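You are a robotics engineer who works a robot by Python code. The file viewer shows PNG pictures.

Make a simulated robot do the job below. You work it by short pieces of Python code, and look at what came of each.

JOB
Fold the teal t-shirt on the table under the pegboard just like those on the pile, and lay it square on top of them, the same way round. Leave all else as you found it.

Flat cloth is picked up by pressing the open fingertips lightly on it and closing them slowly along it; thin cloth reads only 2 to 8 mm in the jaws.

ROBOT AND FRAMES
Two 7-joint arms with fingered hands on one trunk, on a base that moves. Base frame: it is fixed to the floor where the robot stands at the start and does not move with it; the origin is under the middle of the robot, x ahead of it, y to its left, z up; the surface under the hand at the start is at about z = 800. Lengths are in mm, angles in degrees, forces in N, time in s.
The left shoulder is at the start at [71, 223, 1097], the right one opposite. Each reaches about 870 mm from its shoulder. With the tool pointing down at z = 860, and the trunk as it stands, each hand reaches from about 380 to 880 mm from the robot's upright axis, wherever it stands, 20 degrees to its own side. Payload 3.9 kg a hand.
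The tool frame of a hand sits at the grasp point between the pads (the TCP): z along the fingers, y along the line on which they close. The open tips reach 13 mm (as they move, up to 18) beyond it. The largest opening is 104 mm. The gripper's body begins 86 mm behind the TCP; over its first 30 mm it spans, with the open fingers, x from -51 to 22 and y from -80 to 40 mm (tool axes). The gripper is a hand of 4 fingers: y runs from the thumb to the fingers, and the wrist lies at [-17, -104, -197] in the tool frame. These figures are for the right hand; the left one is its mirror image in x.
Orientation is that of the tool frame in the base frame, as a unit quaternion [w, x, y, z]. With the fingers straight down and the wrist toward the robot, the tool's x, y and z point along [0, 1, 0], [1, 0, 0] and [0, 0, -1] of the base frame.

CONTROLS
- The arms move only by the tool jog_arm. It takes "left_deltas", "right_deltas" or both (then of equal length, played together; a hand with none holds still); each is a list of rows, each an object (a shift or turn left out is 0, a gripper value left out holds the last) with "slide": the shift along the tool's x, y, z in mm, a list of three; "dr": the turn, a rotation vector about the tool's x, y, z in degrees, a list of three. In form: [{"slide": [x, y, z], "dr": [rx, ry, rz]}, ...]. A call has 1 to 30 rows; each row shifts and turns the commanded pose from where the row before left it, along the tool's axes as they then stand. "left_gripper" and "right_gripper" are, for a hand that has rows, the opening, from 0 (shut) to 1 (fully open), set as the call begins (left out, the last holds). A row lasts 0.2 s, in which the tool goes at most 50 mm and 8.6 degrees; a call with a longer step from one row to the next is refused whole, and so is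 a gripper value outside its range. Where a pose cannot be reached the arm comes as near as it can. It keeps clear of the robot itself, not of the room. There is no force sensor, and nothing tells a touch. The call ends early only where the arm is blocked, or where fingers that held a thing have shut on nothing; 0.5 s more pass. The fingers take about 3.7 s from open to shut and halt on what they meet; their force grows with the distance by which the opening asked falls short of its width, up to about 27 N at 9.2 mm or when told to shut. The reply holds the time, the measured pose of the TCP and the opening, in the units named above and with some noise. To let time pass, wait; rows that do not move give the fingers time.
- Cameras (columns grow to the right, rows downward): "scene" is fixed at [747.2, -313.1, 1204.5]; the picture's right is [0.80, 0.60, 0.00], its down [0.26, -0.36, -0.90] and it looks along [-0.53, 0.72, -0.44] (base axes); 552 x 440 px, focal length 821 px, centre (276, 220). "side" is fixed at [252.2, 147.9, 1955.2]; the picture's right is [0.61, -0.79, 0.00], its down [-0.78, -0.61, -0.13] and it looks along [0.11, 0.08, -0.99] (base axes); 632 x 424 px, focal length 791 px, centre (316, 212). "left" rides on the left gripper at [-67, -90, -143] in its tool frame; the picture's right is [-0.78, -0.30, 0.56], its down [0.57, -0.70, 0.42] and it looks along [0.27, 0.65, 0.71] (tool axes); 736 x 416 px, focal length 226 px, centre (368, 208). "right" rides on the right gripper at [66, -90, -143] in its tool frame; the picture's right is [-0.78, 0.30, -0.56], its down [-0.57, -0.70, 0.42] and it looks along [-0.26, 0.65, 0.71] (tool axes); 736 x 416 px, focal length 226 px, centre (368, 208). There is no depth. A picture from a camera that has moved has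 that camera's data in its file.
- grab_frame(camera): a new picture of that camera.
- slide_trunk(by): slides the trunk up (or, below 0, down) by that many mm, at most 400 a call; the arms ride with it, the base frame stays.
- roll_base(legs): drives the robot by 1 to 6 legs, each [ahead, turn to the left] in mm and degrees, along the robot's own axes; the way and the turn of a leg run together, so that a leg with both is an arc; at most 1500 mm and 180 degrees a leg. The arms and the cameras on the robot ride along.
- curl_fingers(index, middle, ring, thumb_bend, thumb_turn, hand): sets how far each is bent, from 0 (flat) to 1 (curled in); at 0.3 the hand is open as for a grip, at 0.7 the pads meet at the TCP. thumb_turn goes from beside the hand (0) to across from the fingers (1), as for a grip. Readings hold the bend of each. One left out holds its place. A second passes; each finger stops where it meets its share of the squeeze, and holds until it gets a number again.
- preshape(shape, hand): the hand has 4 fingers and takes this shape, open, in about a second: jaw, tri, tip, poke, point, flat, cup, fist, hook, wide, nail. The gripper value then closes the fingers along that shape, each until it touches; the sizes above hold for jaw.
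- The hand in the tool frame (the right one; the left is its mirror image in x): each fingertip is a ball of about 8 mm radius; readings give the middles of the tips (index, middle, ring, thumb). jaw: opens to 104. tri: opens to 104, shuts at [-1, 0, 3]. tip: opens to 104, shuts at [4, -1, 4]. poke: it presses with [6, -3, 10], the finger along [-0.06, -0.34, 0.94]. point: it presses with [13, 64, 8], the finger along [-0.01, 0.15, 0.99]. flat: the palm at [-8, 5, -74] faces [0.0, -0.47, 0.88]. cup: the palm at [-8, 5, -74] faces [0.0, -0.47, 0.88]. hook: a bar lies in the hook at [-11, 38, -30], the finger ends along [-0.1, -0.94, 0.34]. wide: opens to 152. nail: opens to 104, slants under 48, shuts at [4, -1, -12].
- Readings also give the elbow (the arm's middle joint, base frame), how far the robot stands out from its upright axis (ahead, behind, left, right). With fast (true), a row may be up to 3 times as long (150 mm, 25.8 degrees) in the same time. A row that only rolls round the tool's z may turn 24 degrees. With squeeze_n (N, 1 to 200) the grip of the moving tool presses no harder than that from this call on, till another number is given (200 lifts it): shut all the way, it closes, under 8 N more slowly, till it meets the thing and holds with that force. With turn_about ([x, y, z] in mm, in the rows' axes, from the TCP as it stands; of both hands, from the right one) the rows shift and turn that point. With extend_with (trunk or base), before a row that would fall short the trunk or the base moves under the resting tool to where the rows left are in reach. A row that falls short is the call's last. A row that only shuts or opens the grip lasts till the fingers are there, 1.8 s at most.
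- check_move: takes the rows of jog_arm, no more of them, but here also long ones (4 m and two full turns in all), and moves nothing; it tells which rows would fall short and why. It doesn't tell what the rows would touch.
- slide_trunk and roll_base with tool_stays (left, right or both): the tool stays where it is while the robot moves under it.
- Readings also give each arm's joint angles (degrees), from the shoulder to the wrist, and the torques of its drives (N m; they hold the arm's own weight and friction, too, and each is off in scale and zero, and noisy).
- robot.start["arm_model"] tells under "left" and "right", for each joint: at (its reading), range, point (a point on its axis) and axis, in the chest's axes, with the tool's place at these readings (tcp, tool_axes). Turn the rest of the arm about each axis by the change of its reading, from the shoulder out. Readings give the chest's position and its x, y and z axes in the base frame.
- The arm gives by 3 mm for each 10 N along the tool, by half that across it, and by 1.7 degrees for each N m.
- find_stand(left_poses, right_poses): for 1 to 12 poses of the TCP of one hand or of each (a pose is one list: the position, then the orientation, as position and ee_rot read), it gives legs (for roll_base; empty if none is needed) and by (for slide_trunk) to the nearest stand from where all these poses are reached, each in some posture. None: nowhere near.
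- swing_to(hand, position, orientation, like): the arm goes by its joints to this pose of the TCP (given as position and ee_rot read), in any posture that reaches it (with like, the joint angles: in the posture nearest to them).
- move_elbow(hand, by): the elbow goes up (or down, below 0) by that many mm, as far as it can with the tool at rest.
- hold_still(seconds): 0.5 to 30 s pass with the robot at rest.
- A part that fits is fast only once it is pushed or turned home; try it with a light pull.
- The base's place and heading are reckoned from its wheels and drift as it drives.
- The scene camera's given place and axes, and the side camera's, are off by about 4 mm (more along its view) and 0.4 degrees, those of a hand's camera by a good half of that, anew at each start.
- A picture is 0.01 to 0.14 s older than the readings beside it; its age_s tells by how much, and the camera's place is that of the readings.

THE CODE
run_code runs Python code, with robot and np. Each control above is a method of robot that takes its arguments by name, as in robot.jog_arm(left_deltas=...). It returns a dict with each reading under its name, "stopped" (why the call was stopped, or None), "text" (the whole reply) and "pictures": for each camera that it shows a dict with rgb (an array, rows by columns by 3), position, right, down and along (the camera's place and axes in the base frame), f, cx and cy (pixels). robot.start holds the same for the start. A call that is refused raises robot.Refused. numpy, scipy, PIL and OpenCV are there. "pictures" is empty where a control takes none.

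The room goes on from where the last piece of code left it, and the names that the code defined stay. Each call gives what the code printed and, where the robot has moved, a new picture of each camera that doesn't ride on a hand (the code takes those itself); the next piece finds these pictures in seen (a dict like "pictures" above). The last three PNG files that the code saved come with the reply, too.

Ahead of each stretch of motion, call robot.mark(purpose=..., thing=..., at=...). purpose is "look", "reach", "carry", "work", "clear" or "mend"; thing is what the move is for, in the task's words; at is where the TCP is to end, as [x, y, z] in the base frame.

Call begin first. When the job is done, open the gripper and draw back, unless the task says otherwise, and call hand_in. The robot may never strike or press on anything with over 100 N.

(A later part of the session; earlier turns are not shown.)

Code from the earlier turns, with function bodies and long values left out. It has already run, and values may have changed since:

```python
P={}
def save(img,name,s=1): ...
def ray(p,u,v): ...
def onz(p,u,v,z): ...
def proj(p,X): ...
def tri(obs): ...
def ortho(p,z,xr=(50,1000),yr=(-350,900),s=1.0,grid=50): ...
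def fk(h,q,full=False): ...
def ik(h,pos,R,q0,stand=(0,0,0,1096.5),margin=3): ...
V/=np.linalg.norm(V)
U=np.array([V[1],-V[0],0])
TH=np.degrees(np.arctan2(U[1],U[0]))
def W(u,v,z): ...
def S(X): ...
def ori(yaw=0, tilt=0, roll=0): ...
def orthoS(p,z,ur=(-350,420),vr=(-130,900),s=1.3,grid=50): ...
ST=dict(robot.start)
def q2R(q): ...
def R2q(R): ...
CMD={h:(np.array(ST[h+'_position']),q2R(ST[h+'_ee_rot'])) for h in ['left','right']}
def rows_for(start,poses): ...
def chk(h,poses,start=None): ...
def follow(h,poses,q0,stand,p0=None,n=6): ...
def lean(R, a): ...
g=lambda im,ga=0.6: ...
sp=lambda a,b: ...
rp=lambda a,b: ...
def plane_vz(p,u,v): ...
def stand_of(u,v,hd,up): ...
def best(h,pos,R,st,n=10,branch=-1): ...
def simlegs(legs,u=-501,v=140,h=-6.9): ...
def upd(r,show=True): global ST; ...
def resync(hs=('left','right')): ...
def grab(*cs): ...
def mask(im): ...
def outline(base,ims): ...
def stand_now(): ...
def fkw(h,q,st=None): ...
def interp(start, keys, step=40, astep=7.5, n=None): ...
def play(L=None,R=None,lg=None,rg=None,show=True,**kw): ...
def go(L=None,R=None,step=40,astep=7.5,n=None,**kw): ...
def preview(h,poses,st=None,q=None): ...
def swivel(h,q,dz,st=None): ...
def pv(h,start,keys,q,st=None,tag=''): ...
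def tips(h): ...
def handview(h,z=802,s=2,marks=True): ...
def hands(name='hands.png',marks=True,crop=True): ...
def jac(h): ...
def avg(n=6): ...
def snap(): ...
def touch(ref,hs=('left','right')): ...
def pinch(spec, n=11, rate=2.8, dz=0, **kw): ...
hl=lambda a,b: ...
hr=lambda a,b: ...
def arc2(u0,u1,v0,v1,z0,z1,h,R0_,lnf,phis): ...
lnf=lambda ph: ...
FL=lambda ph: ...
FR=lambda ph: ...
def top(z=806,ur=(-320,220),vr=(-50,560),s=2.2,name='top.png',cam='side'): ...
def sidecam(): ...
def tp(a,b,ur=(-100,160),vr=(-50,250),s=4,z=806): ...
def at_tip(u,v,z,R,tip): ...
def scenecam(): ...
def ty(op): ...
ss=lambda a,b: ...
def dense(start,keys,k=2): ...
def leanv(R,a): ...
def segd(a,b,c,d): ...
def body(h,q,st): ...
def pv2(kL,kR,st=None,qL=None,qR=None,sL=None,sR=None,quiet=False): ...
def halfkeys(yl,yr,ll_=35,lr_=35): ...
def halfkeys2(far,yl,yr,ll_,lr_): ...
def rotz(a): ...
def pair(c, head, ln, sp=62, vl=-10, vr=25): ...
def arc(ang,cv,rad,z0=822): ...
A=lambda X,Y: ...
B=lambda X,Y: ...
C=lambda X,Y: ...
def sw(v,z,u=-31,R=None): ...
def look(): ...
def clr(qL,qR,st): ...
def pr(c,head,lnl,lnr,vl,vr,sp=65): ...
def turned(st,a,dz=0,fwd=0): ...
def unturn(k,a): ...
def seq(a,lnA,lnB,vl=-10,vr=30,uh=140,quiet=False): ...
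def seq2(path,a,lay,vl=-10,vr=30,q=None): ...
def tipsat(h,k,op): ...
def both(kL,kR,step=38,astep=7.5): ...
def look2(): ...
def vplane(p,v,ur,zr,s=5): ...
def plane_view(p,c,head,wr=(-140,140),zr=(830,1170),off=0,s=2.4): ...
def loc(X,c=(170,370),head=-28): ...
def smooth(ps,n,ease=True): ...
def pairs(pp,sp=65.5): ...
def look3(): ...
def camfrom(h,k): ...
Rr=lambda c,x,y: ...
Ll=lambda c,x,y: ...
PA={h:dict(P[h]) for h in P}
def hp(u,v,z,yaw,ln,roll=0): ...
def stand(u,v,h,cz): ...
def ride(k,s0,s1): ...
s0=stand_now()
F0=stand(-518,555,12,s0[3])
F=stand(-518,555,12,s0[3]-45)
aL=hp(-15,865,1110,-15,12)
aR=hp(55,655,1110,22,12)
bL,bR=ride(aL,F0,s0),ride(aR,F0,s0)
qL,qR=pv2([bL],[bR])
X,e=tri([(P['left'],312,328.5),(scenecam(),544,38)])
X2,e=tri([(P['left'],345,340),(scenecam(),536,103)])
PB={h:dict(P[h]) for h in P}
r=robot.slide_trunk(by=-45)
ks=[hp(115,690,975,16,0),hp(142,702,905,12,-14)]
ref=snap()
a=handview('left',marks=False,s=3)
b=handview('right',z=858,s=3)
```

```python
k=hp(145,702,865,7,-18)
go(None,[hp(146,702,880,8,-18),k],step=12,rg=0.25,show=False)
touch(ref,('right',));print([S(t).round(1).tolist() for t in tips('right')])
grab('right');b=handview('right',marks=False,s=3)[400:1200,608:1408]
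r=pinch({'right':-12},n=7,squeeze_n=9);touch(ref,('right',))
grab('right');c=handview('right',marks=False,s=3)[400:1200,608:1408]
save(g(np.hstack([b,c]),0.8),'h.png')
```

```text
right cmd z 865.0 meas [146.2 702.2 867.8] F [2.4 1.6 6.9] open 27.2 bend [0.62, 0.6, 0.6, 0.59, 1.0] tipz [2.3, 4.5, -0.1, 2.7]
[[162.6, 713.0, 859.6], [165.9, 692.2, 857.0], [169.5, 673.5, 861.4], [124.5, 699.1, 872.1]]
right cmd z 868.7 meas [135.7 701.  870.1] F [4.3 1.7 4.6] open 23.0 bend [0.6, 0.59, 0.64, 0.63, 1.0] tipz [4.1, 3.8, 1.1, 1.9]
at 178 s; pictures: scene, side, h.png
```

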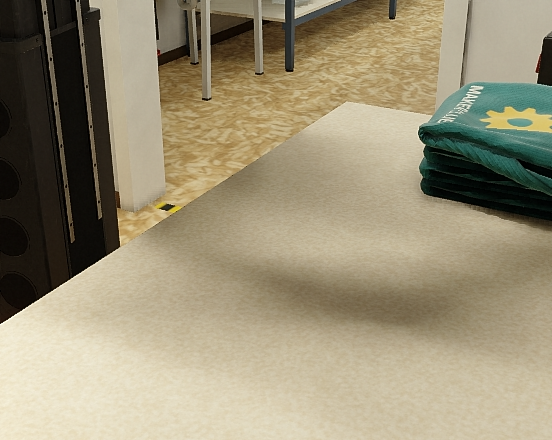

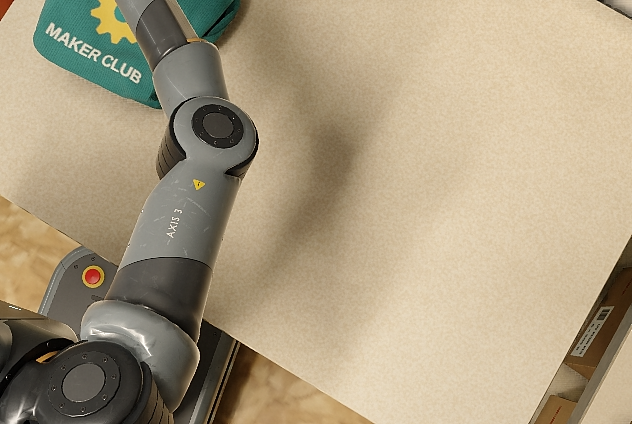

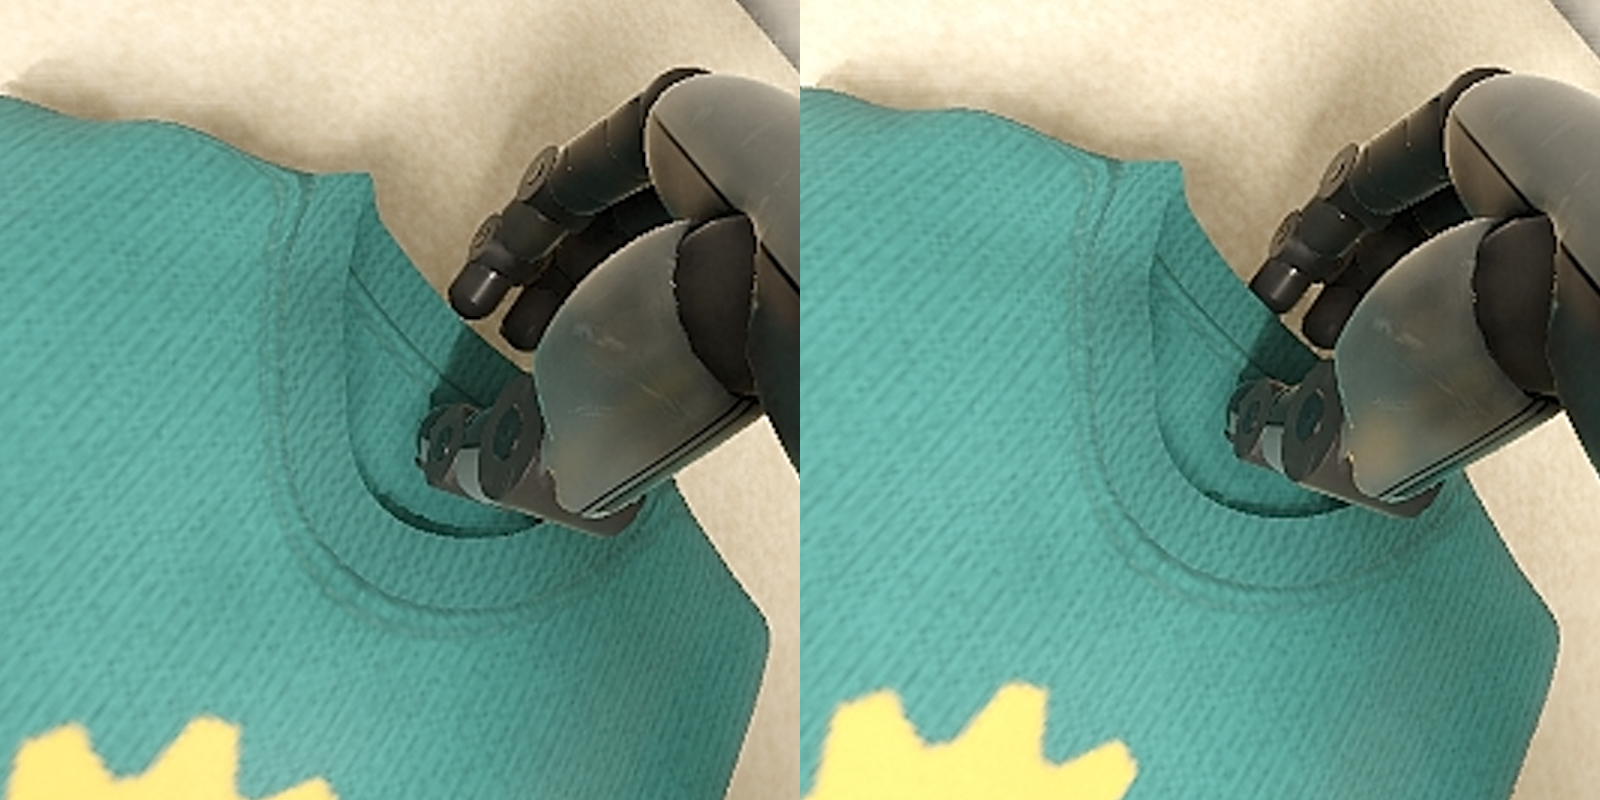

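```python
grab('scene','side','left')
a=PB['scene']['rgb'][70:230,402:552];b=P['scene']['rgb'][70:230,402:552]
save(g(np.hstack([a,b]),0.55),'a.png',5.5)
save(np.hstack([g(orthoS(dict(PA['side'],position=sidecam()['position']),850,(-130,60),(570,830),3,20),0.7),g(orthoS(sidecam(),850,(-130,60),(570,830),3,20),0.7)]),'o.png')
print([S(t).round(1).tolist() for t in tips('right')]);print(ST['text'][:1500])
```

```text
[[152.3, 712.8, 859.9], [156.7, 693.2, 859.6], [152.6, 671.5, 864.6], [120.4, 699.8, 873.1]]
taken
at 180 s; pictures: a.png, o.png
```

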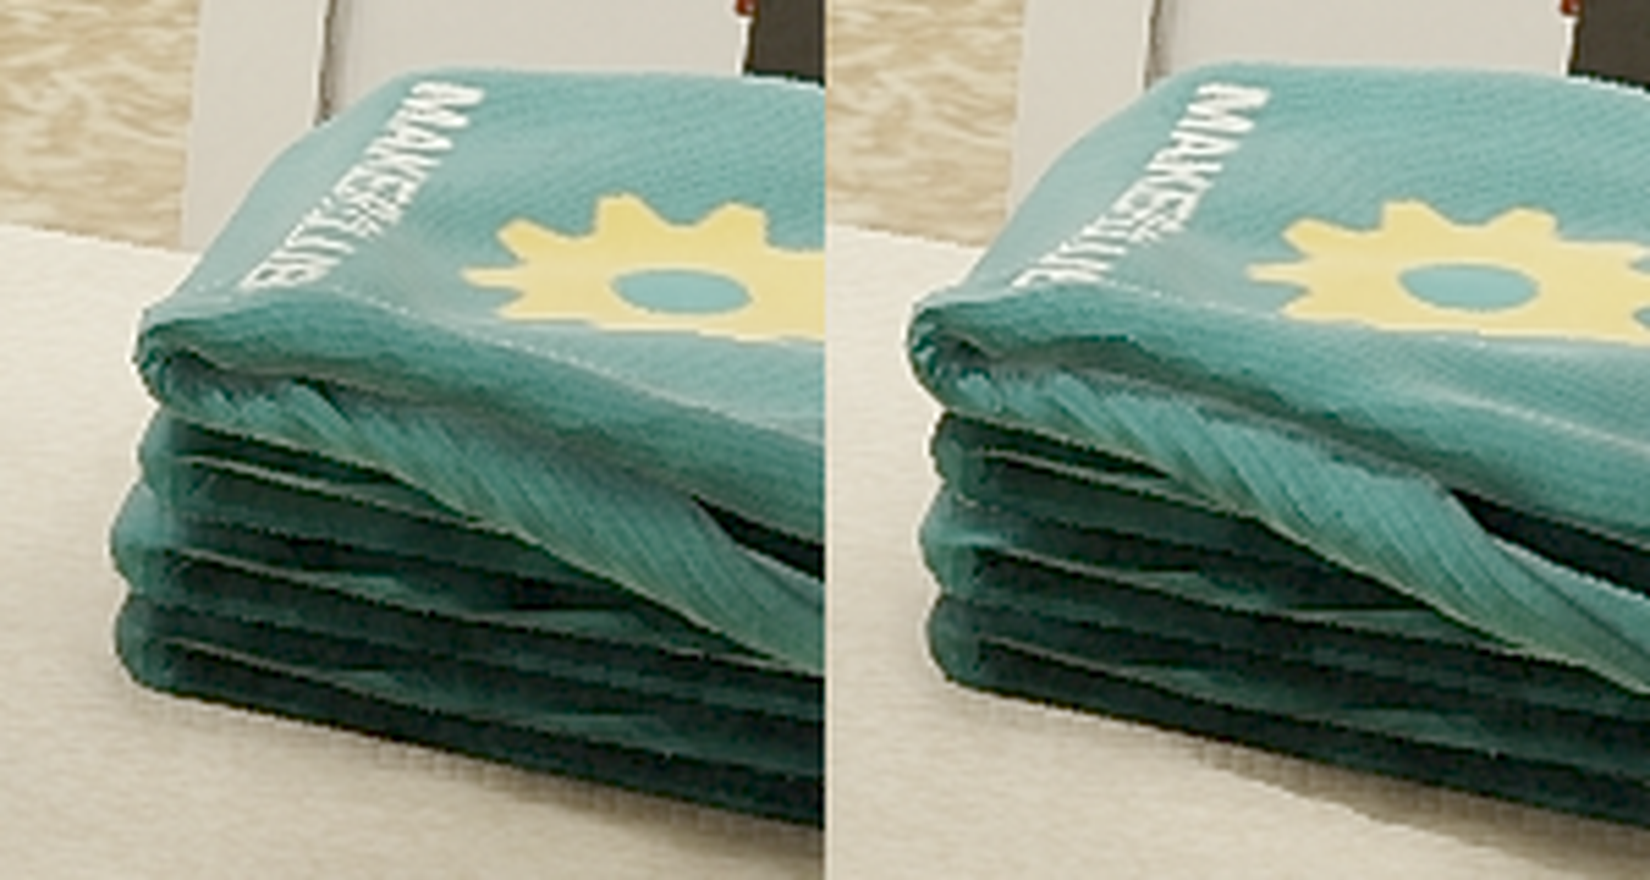

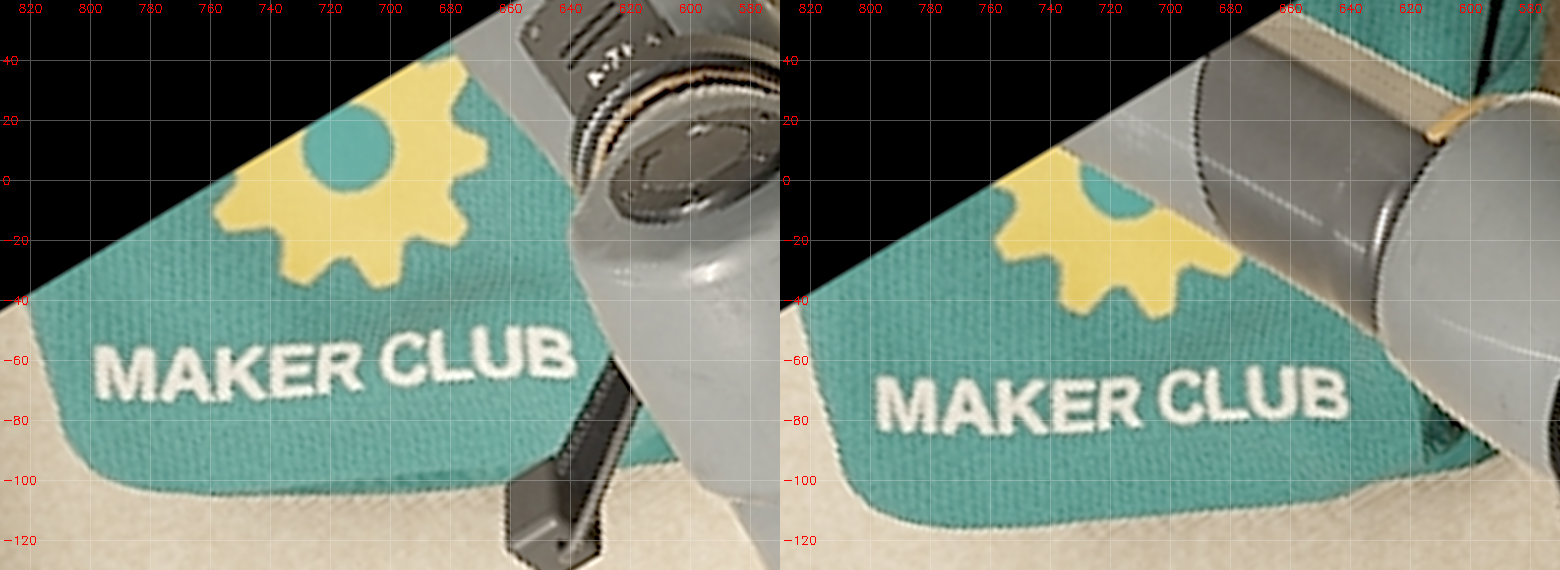

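```python
p,R=CMD['right'];th=p+R@np.array([0,-19.2,2.5])
rows=[]
for ln,op in((-13,23),(-9,19),(-9,13),(-9,7.5),(-9,2),(-9,0),(-9,0)):
    Rn=hp(0,0,0,7,ln)[1];rows.append((th+np.array([0,0,0.3])-Rn@np.array([0,-(op/2+7.7),2.5]),Rn))
r=play(None,rows,rg=0,show=False);print(r['stopped']);touch(ref,('right',))
print([S(t).round(1).tolist() for t in tips('right')])
grab('right','left');c=handview('right',marks=False,s=3)[400:1200,608:1408];a=handview('left',marks=False,s=3)[200:1000,1150:1950]
save(g(np.hstack([a,c]),0.8),'h.png')
```

```text
None
right cmd z 873.8 meas [124.4 699.3 874.1] F [5.  2.1 2.7] open 15.1 bend [0.64, 0.63, 0.67, 0.65, 1.0] tipz [3.8, 4.0, -0.4, 2.5]
[[137.9, 708.8, 867.9], [142.3, 690.8, 867.3], [139.4, 670.6, 872.7], [114.2, 697.3, 873.2]]
at 182 s; pictures: scene, side, h.png
```

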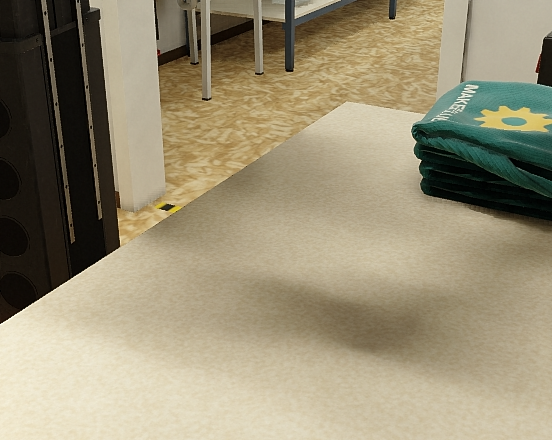

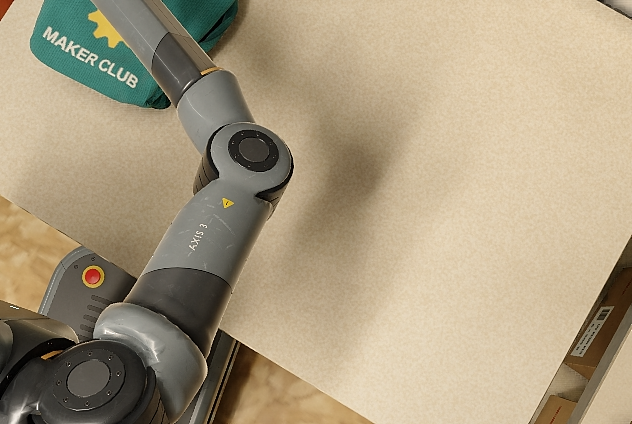

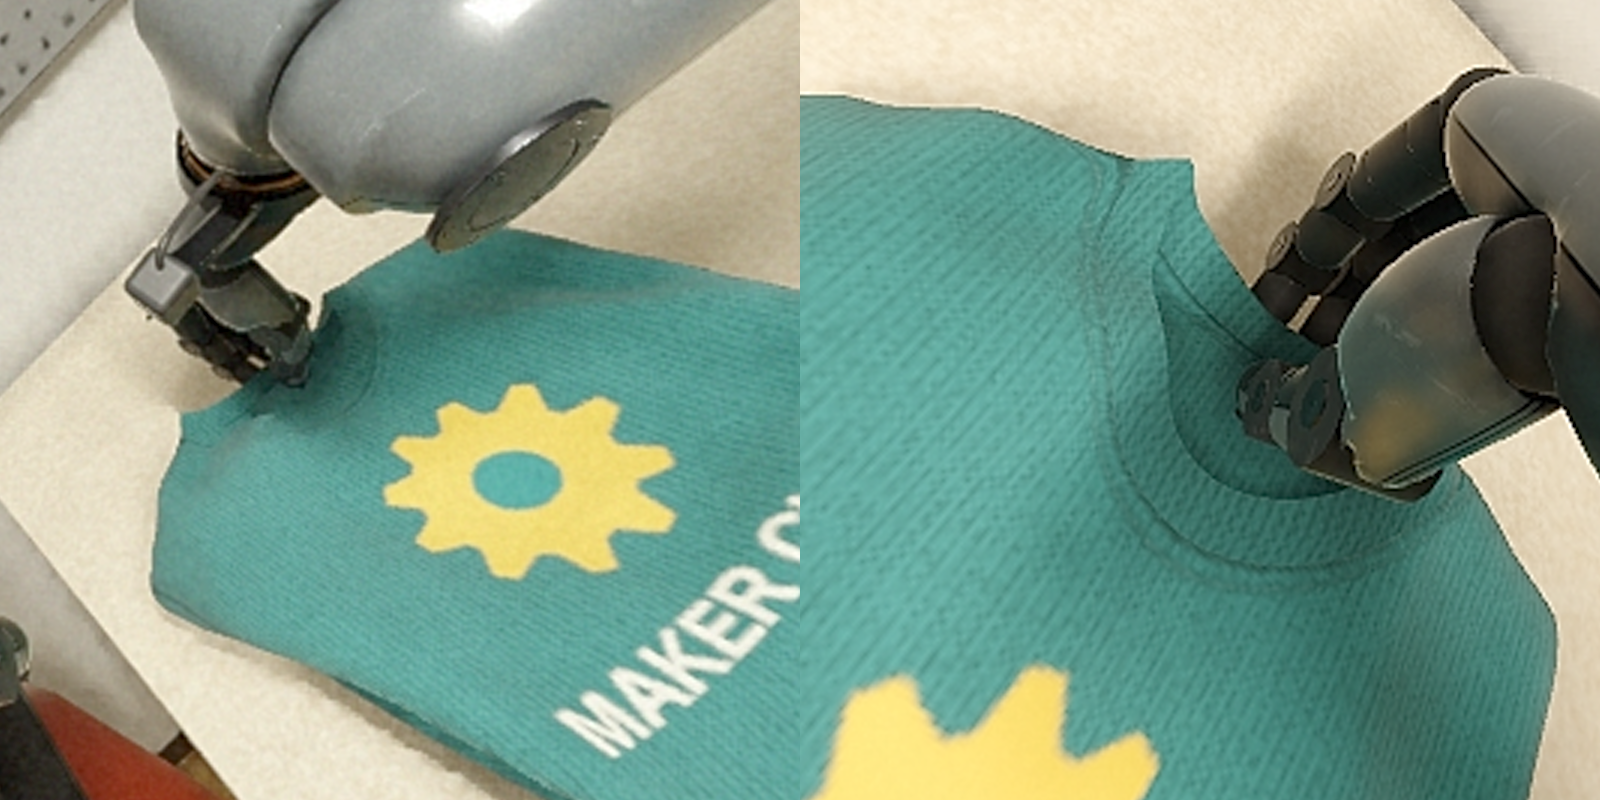

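```python
grab('scene');m1=P['scene']['rgb'][70:230,402:552].copy()
p,R=CMD['right'];print(S(p))
rows=[(p+U*17*f+V*2*f+np.array([0,0,-5*f]),hp(0,0,0,7,-9-3*f)[1]) for f in(0.2,0.45,0.7,0.9,1)]
r=play(None,rows,show=False);print(r['stopped']);touch(ref,('right',));print([S(t).round(1).tolist() for t in tips('right')])
grab('scene','right')
save(g(np.hstack([PB['scene']['rgb'][70:230,402:552],m1,P['scene']['rgb'][70:230,402:552]]),0.55),'a.png',3.7)
save(g(handview('right',marks=False,s=3)[400:1200,608:1408],0.8),'h.png')
```

```text
[122.71811367 699.26412837 873.8283644 ]
None
right cmd z 868.8 meas [138.3 701.9 871.5] F [-4.1 -2.1  8. ] open 8.1 bend [0.71, 0.69, 0.68, 0.68, 1.0] tipz [1.7, 3.0, 0.2, 1.2]
[[145.6, 710.8, 867.9], [149.6, 692.8, 866.3], [151.9, 673.9, 869.2], [131.9, 699.8, 871.7]]
at 186 s; pictures: scene, side, a.png, h.png
```

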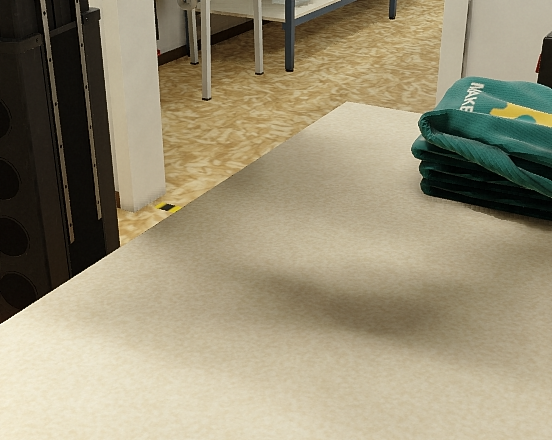

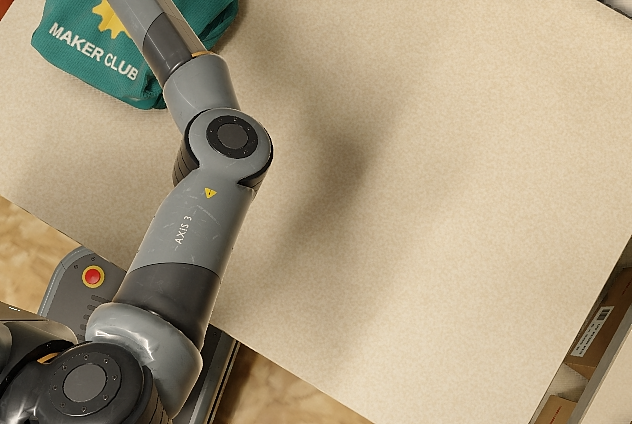

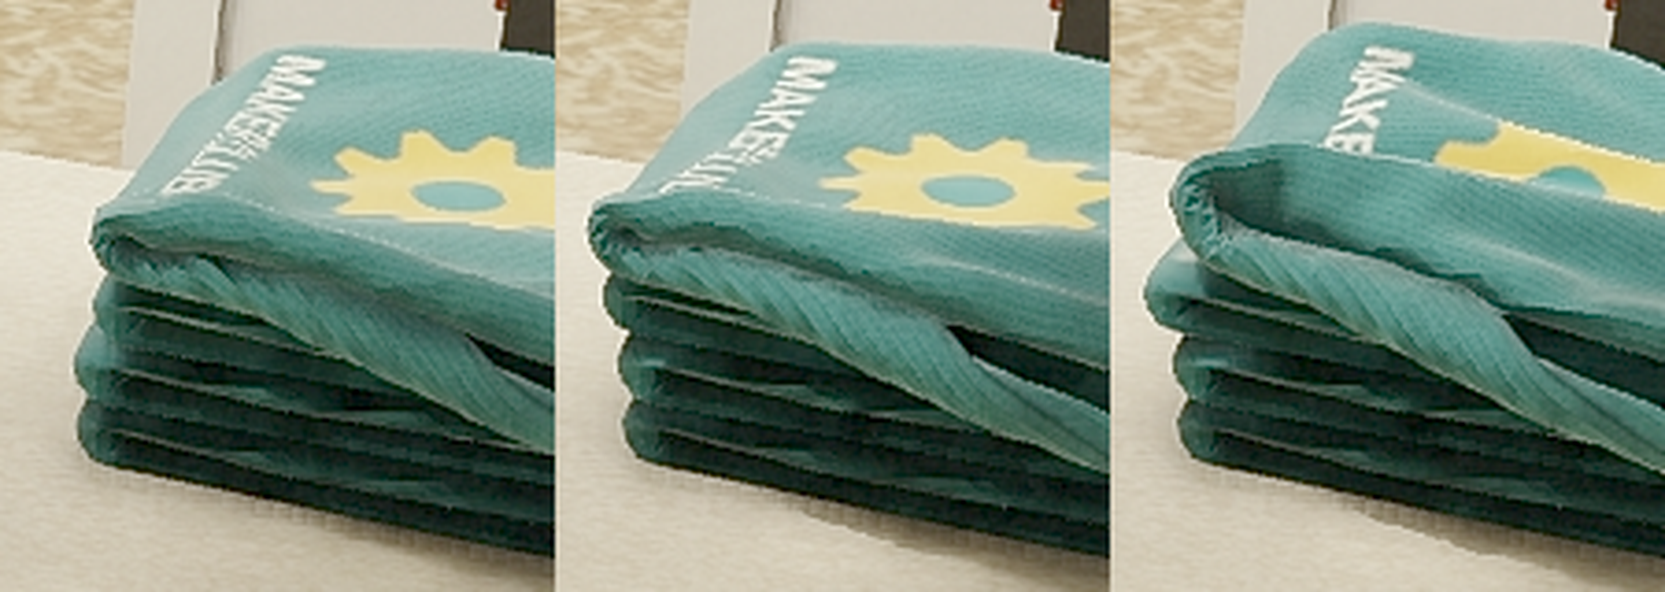

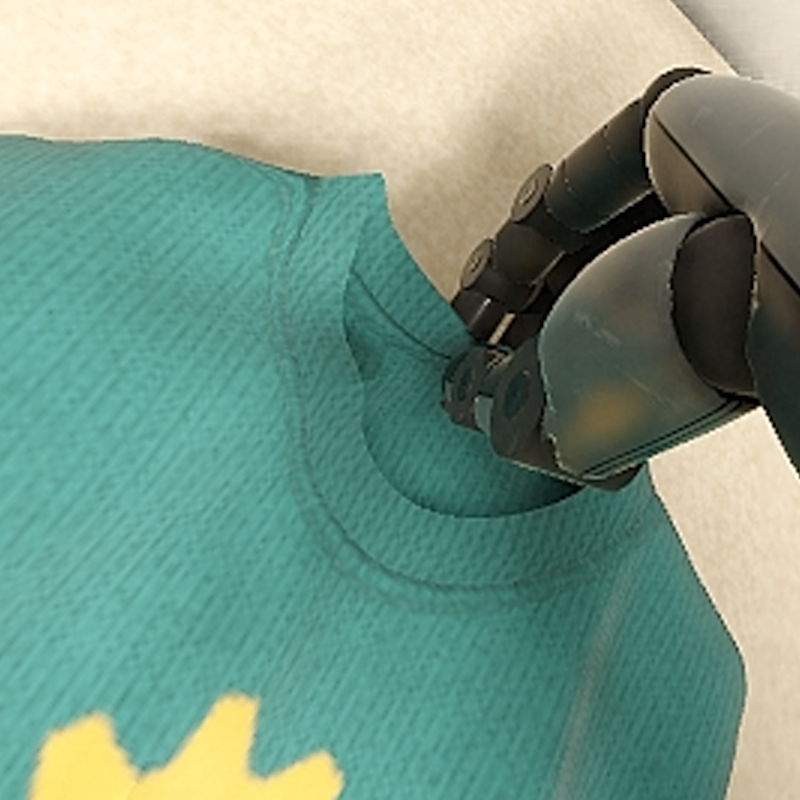

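```python
p,R=CMD['right']
rows=[(p+U*du+np.array([0,0,dz]),R) for du,dz in((-1,5),(-2,10),(-5,16),(-10,23),(-15,30))]
r=play(None,rows,show=False);print(r['stopped']);touch(ref,('right',));print([S(t).round(1).tolist() for t in tips('right')])
def look4():
    grab('scene','right','left')
    save(g(np.hstack([PB['scene']['rgb'][50:230,392:552],P['scene']['rgb'][50:230,392:552]]),0.55),'a.png',4.5)
    save(g(np.hstack([handview('left',marks=False,s=3)[200:1000,1150:2150],handview('right',marks=False,s=3)[400:1200,608:1408]]),0.8),'h.png')
look4()
```

```text
None
right cmd z 898.8 meas [125.2 701.5 898.2] F [ 0.3 -0.6 -0.2] open 5.3 bend [0.69, 0.7, 0.68, 0.72, 1.0] tipz [3.2, 2.6, 0.2, 1.4]
[[133.7, 710.0, 892.9], [135.2, 691.5, 893.7], [138.8, 673.4, 896.0], [121.5, 700.7, 897.6]]
at 190 s; pictures: scene, side, a.png, h.png
```

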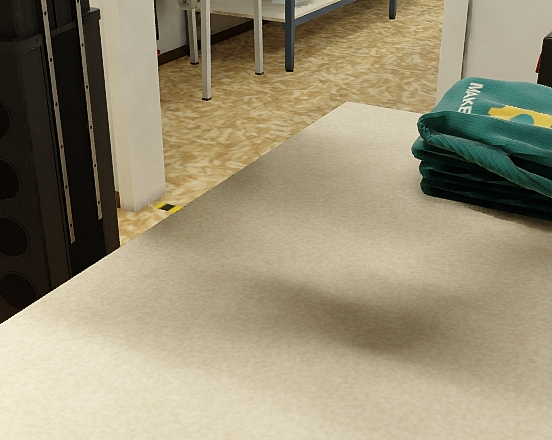

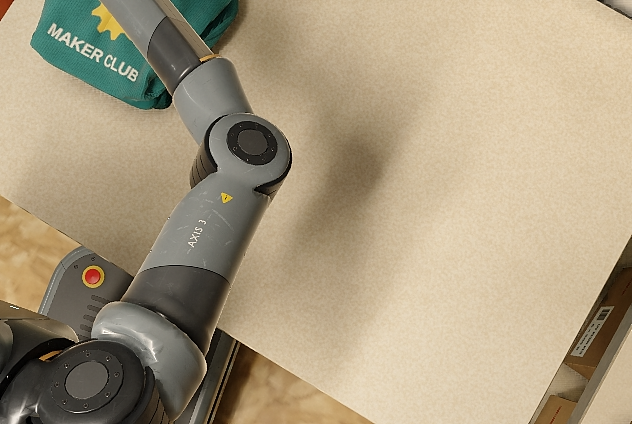

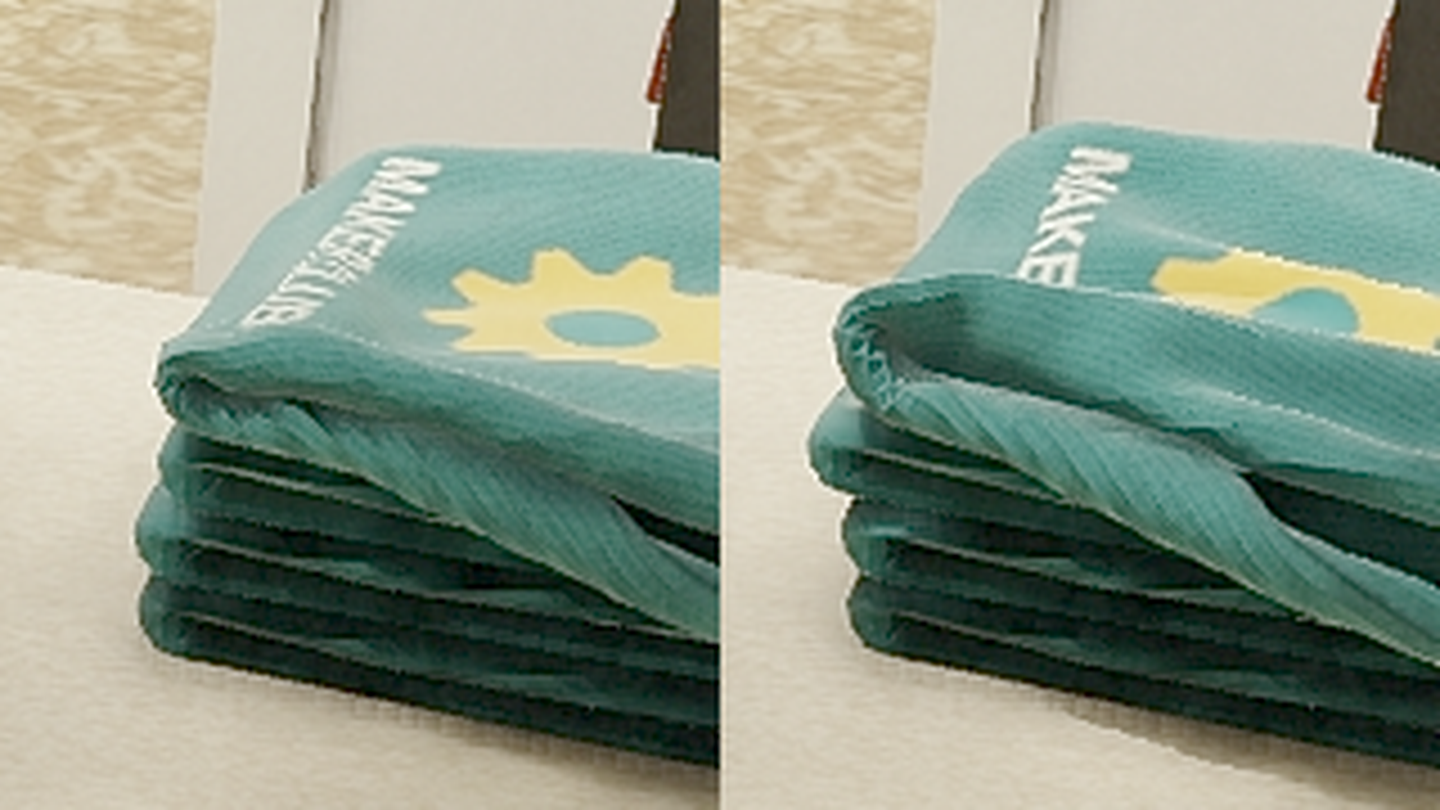

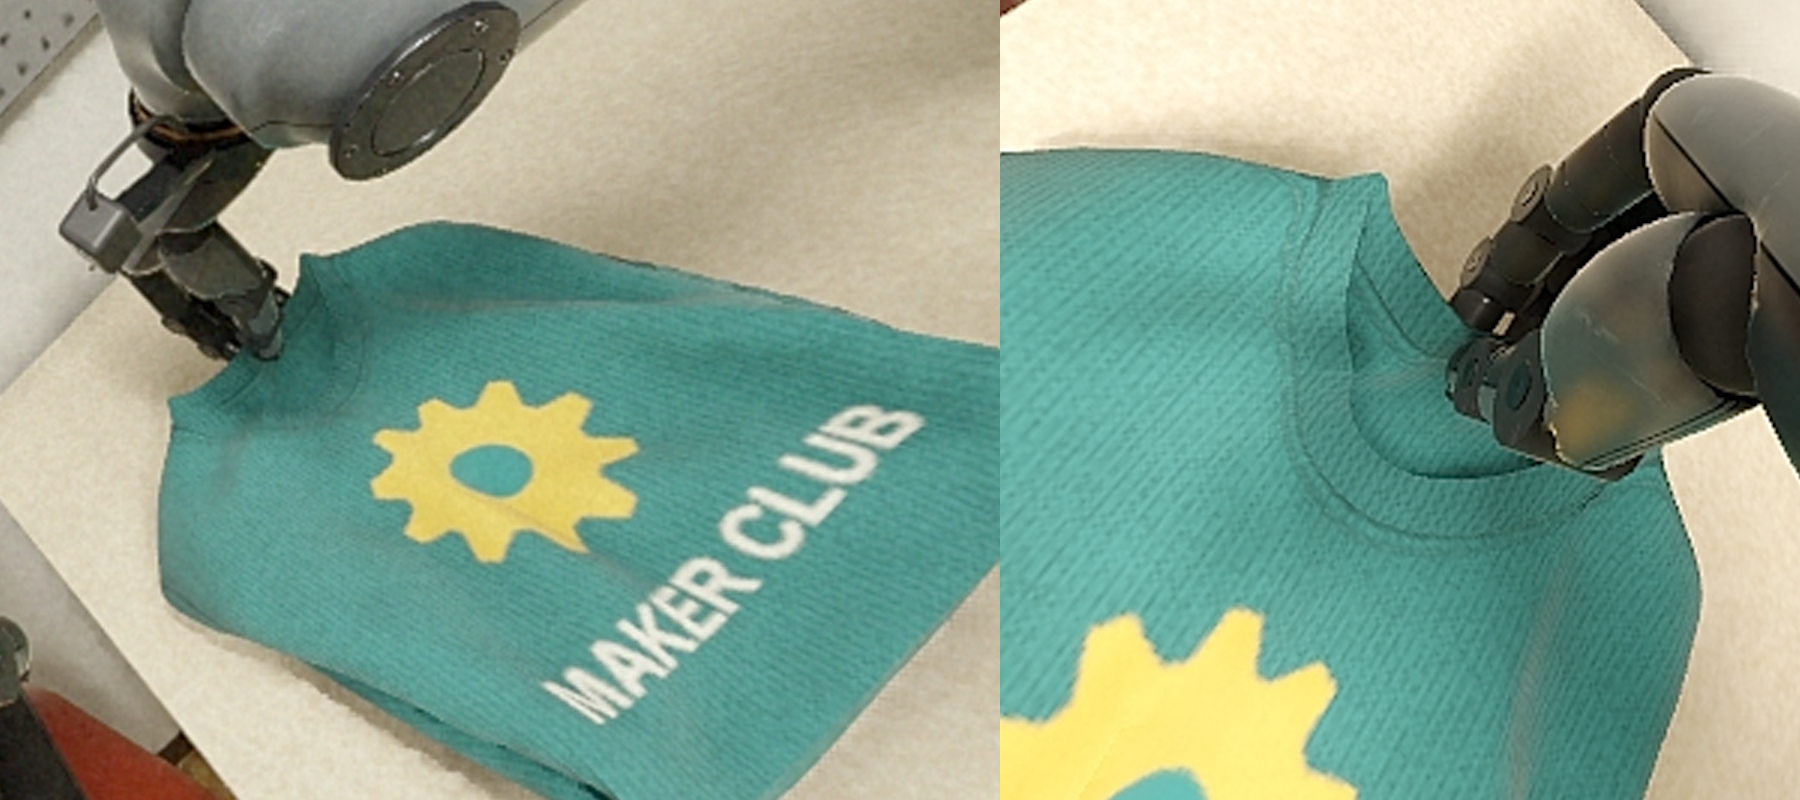

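```python
ks=[hp(108,703,945,9,-7),hp(70,706,1003,12,-2),hp(20,711,1045,15,4),hp(-25,715,1064,17,8)]
pv('right',CMD['right'],ks,np.array(ST['right_joint angles']))
go(None,ks,step=24);print(ST['right_opening'])
grab('scene','left','right')
save(g(P['scene']['rgb'][0:230,352:552],0.55),'a.png',4.5)
save(g(np.vstack([handview('left',marks=False),handview('right',marks=False)]),0.8),'h.png')
```

```text
[108. 703. 945.] elbow [-132  364 1141] min v 364 max v 376 err 0 margin 36 j 6
 [  70.  706. 1003.] elbow [-129  341 1145] min v 341 max v 355 err 0 margin 29 j 6
 [  20.  711. 1045.] elbow [-131  329 1145] min v 329 max v 335 err 0 margin 23 j 6
 [ -25.  715. 1064.] elbow [-133  327 1141] min v 327 max v 327 err 0 margin 18 j 6
t 193.0 stopped None
left uvz [  -8.3  858.1 1065. ] open 31.6 q [27.7, 83.7, -38.3, 130.8, 49.6, -41.5, 40.7] elbow [-453. 1076. 1249.]
right uvz [ -23.4  715.2 1062.7] open 5.3 q [55.2, 29.0, -64.8, 119.3, 18.9, -96.6, 79.6] elbow [-132.  327. 1143.]
5.3
at 193 s; pictures: scene, side, a.png, h.png
```

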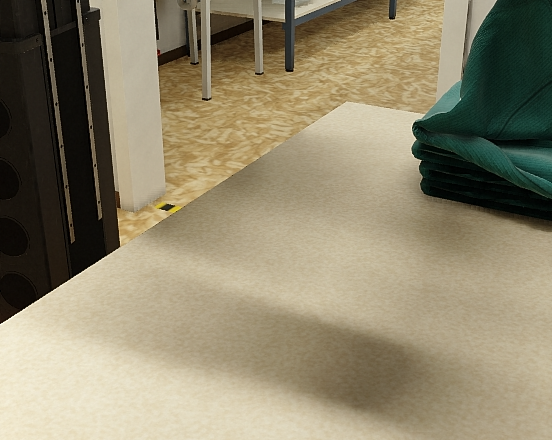

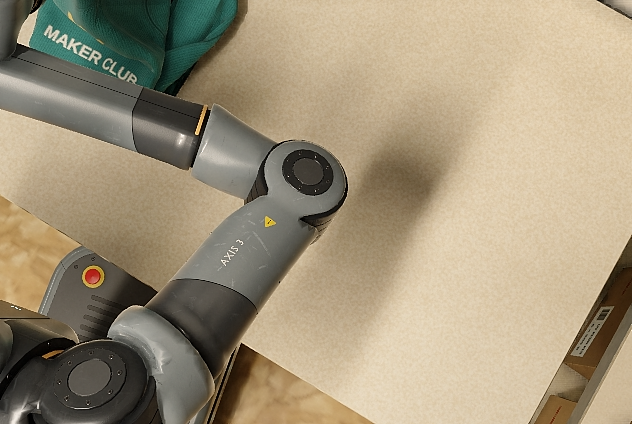

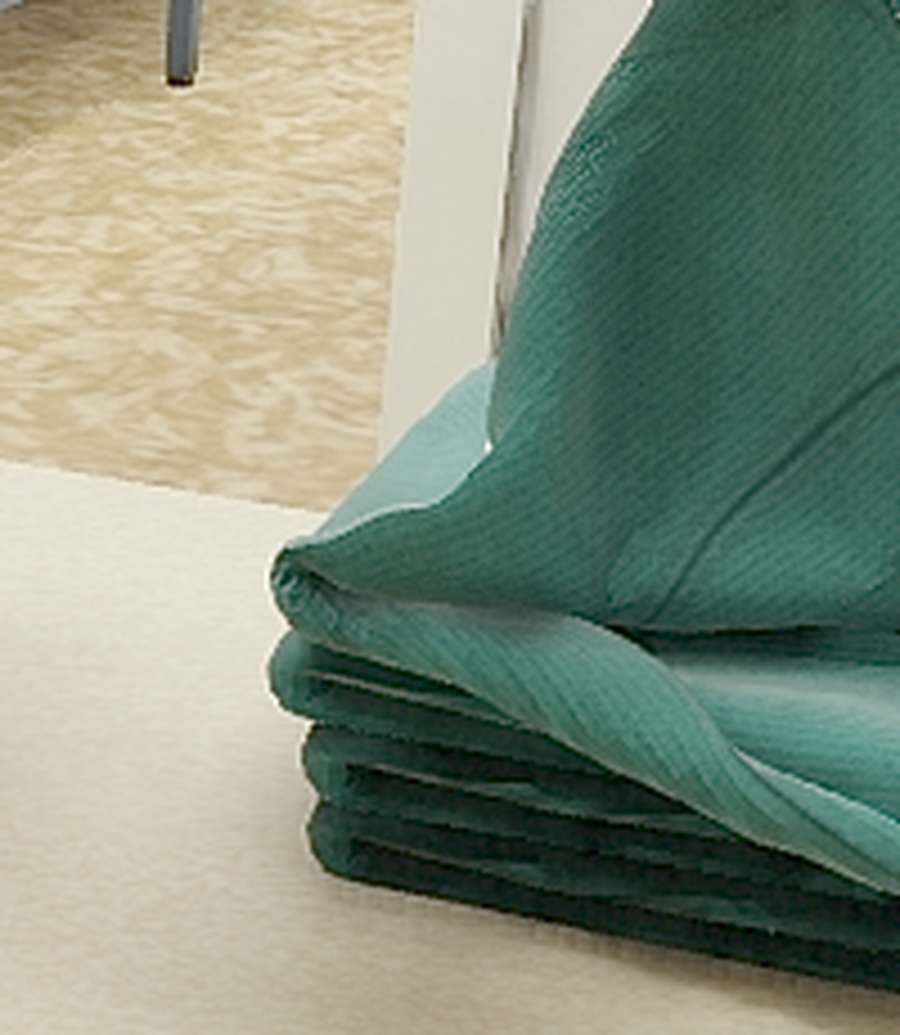

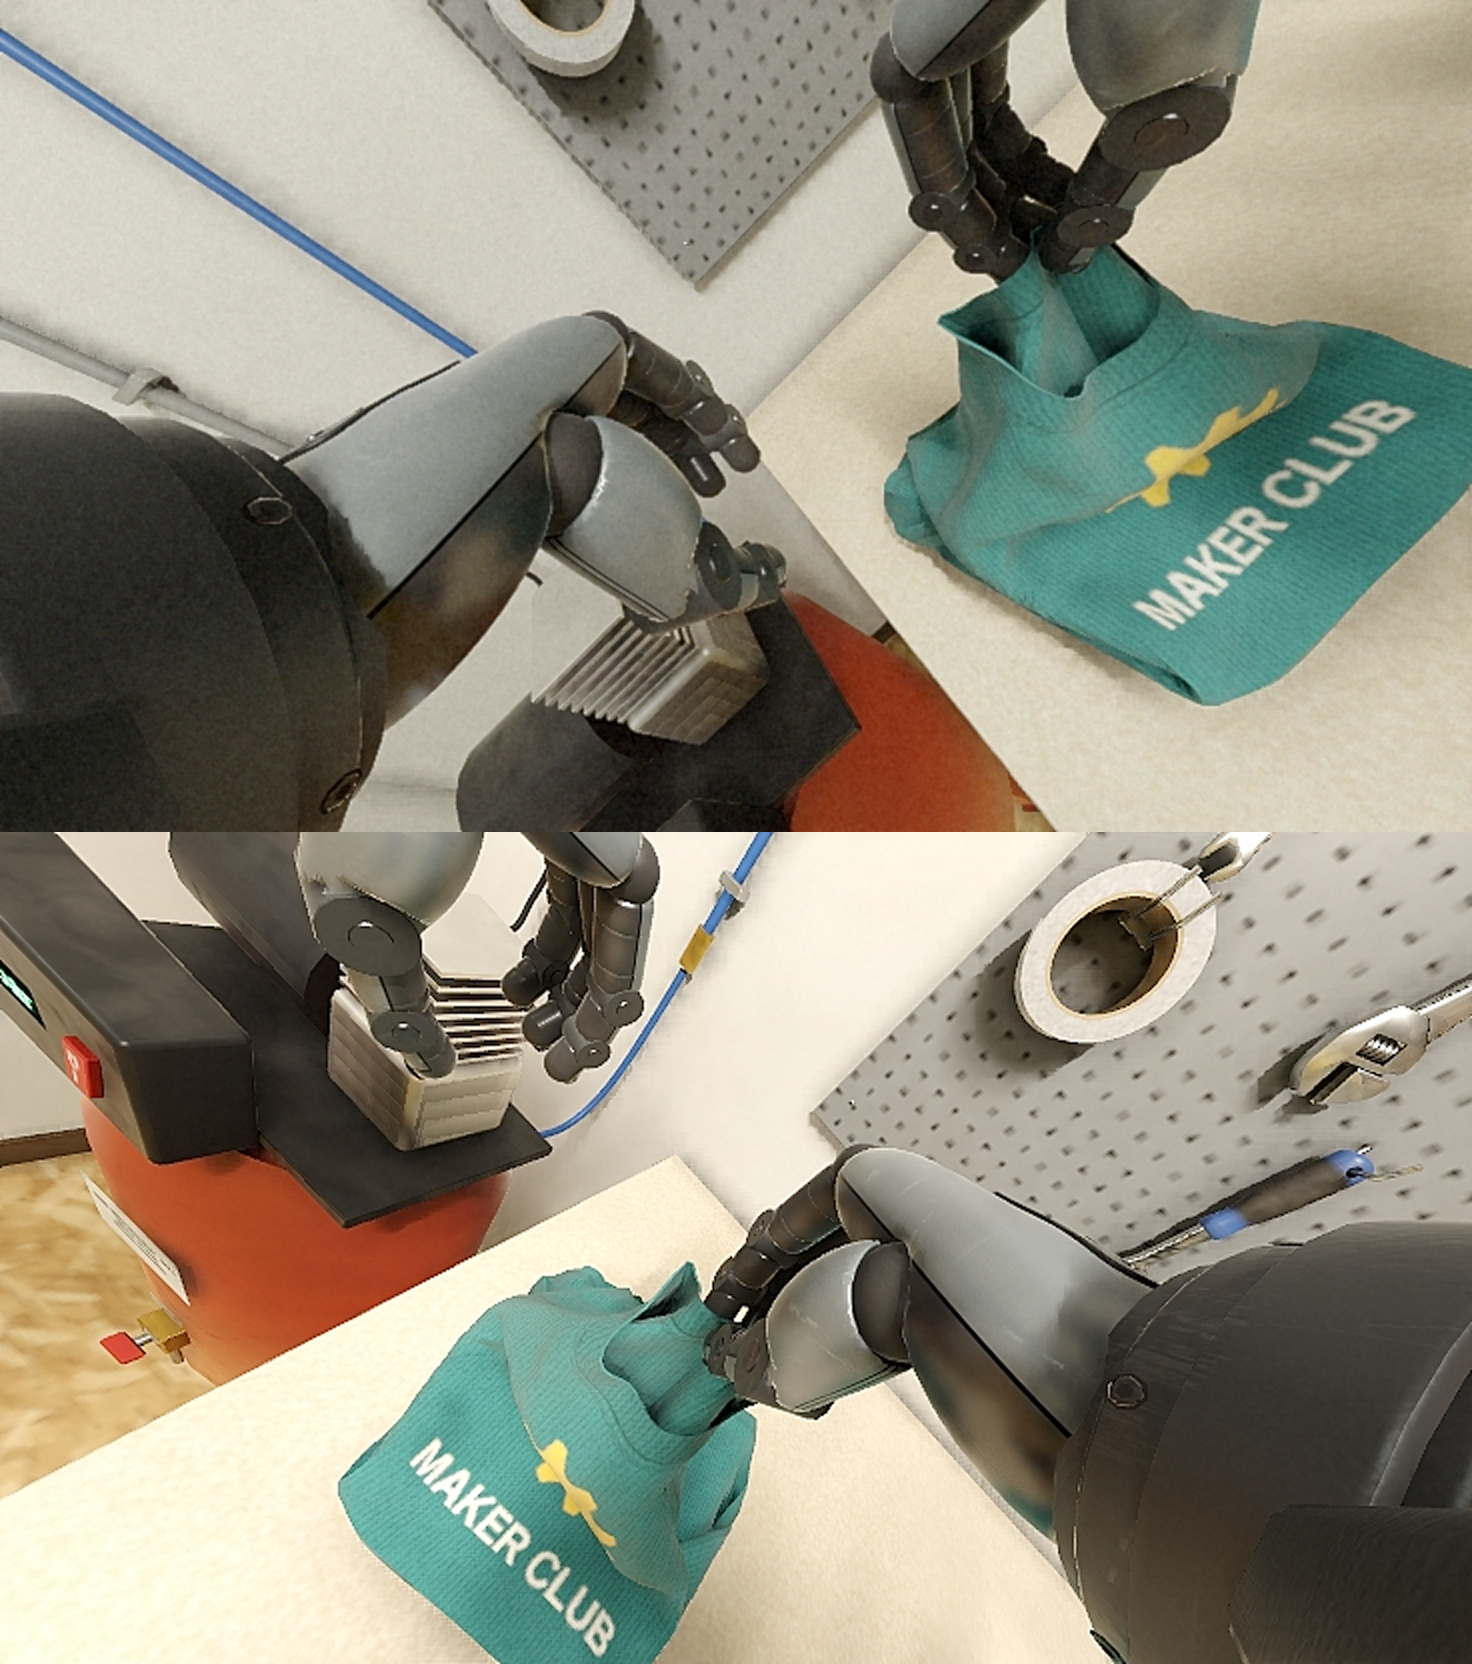

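```python
s0=stand_now();b=S(np.r_[s0[:2],0]);h=s0[2]-TH
N=stand(b[0]-150*np.cos(np.radians(h)),b[1]-150*np.sin(np.radians(h)),h,s0[3])
k0=hp(-25,724,1075,17,8)
kL0=ride(CMD['left'],s0,N);kR0=ride(k0,s0,N);print(S(kL0[0]).round(),S(kR0[0]).round())
kR=[hp(-235,699,1035,19,14),hp(-292,699,955,22,20),hp(-312,699,880,24,24),hp(-310,699,832,25,25)]
kL=[hp(-130,845,1050,-18,10),hp(-125,855,1030,-20,8),hp(-120,860,1015,-22,5),hp(-120,860,1000,-25,3)]
pv2(kL,kR,N,sL=kL0,sR=kR0);
```

```text
[-156.  829. 1066.] [-172.  695. 1075.]
[-130.  845. 1050.] [-235.  699. 1035.] err 0 0 marg (20, 4) (15, 6) clear 50 elL [-578. 1043. 1239.] elR [-291.  305. 1122.] minv 305
[-125.  855. 1030.] [-292.  699.  955.] err 0 0 marg (24, 4) (19, 6) clear 116 elL [-570. 1041. 1234.] elR [-313.  299. 1092.] minv 299
[-120.  860. 1015.] [-312.  699.  880.] err 0 0 marg (28, 4) (25, 6) clear 181 elL [-558. 1038. 1229.] elR [-331.  299. 1073.] minv 298
[-120.  860. 1000.] [-310.  699.  832.] err 0 0 marg (31, 4) (30, 6) clear 232 elL [-550. 1035. 1224.] elR [-339.  302. 1064.] minv 300
at 193 s; pictures: none, as the robot has not moved
```

```python
play(None,[k0],show=False)
r=robot.roll_base(legs=[[-150,0]]);upd(r,False);resync()
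print(S(np.r_[ST['robot x, y, heading'][:2],0]),ST['robot x, y, heading'][2]-TH,S(CMD['right'][0]))
L,R=both(kL[:3],kR[:3],28,7);play(L,R)
def look5(z=830,ur=(-350,180),vr=(520,900),s=1.9):
    grab('scene','left','right','side')
    save(g(P['scene']['rgb'][0:260,232:552],0.6),'a.png',4)
    save(g(np.vstack([handview('left',marks=False),handview('right',marks=False)]),0.8),'h.png')
    save(np.hstack([g(orthoS(p,z,ur,vr,s,20),0.7) for p in (P['left'],sidecam())]),'o.png')
look5()
```

```text
[-656.98618501  529.44441848    0.        ] 11.065311633921759 [-168.50223537  695.08946353 1073.8       ]
t 201.9 stopped None
left uvz [-120.   859.6 1015. ] open 31.6 q [36.8, 76.1, -45.8, 115.9, 66.1, -43.5, 17.9] elbow [-557. 1040. 1230.]
right uvz [-312.7  698.6  879.4] open 3.1 q [43.8, 23.3, -103.8, 110.7, -25.6, -89.1, 106.3] elbow [-331.  298. 1073.]
at 202 s; pictures: scene, side, a.png, h.png, o.png
```

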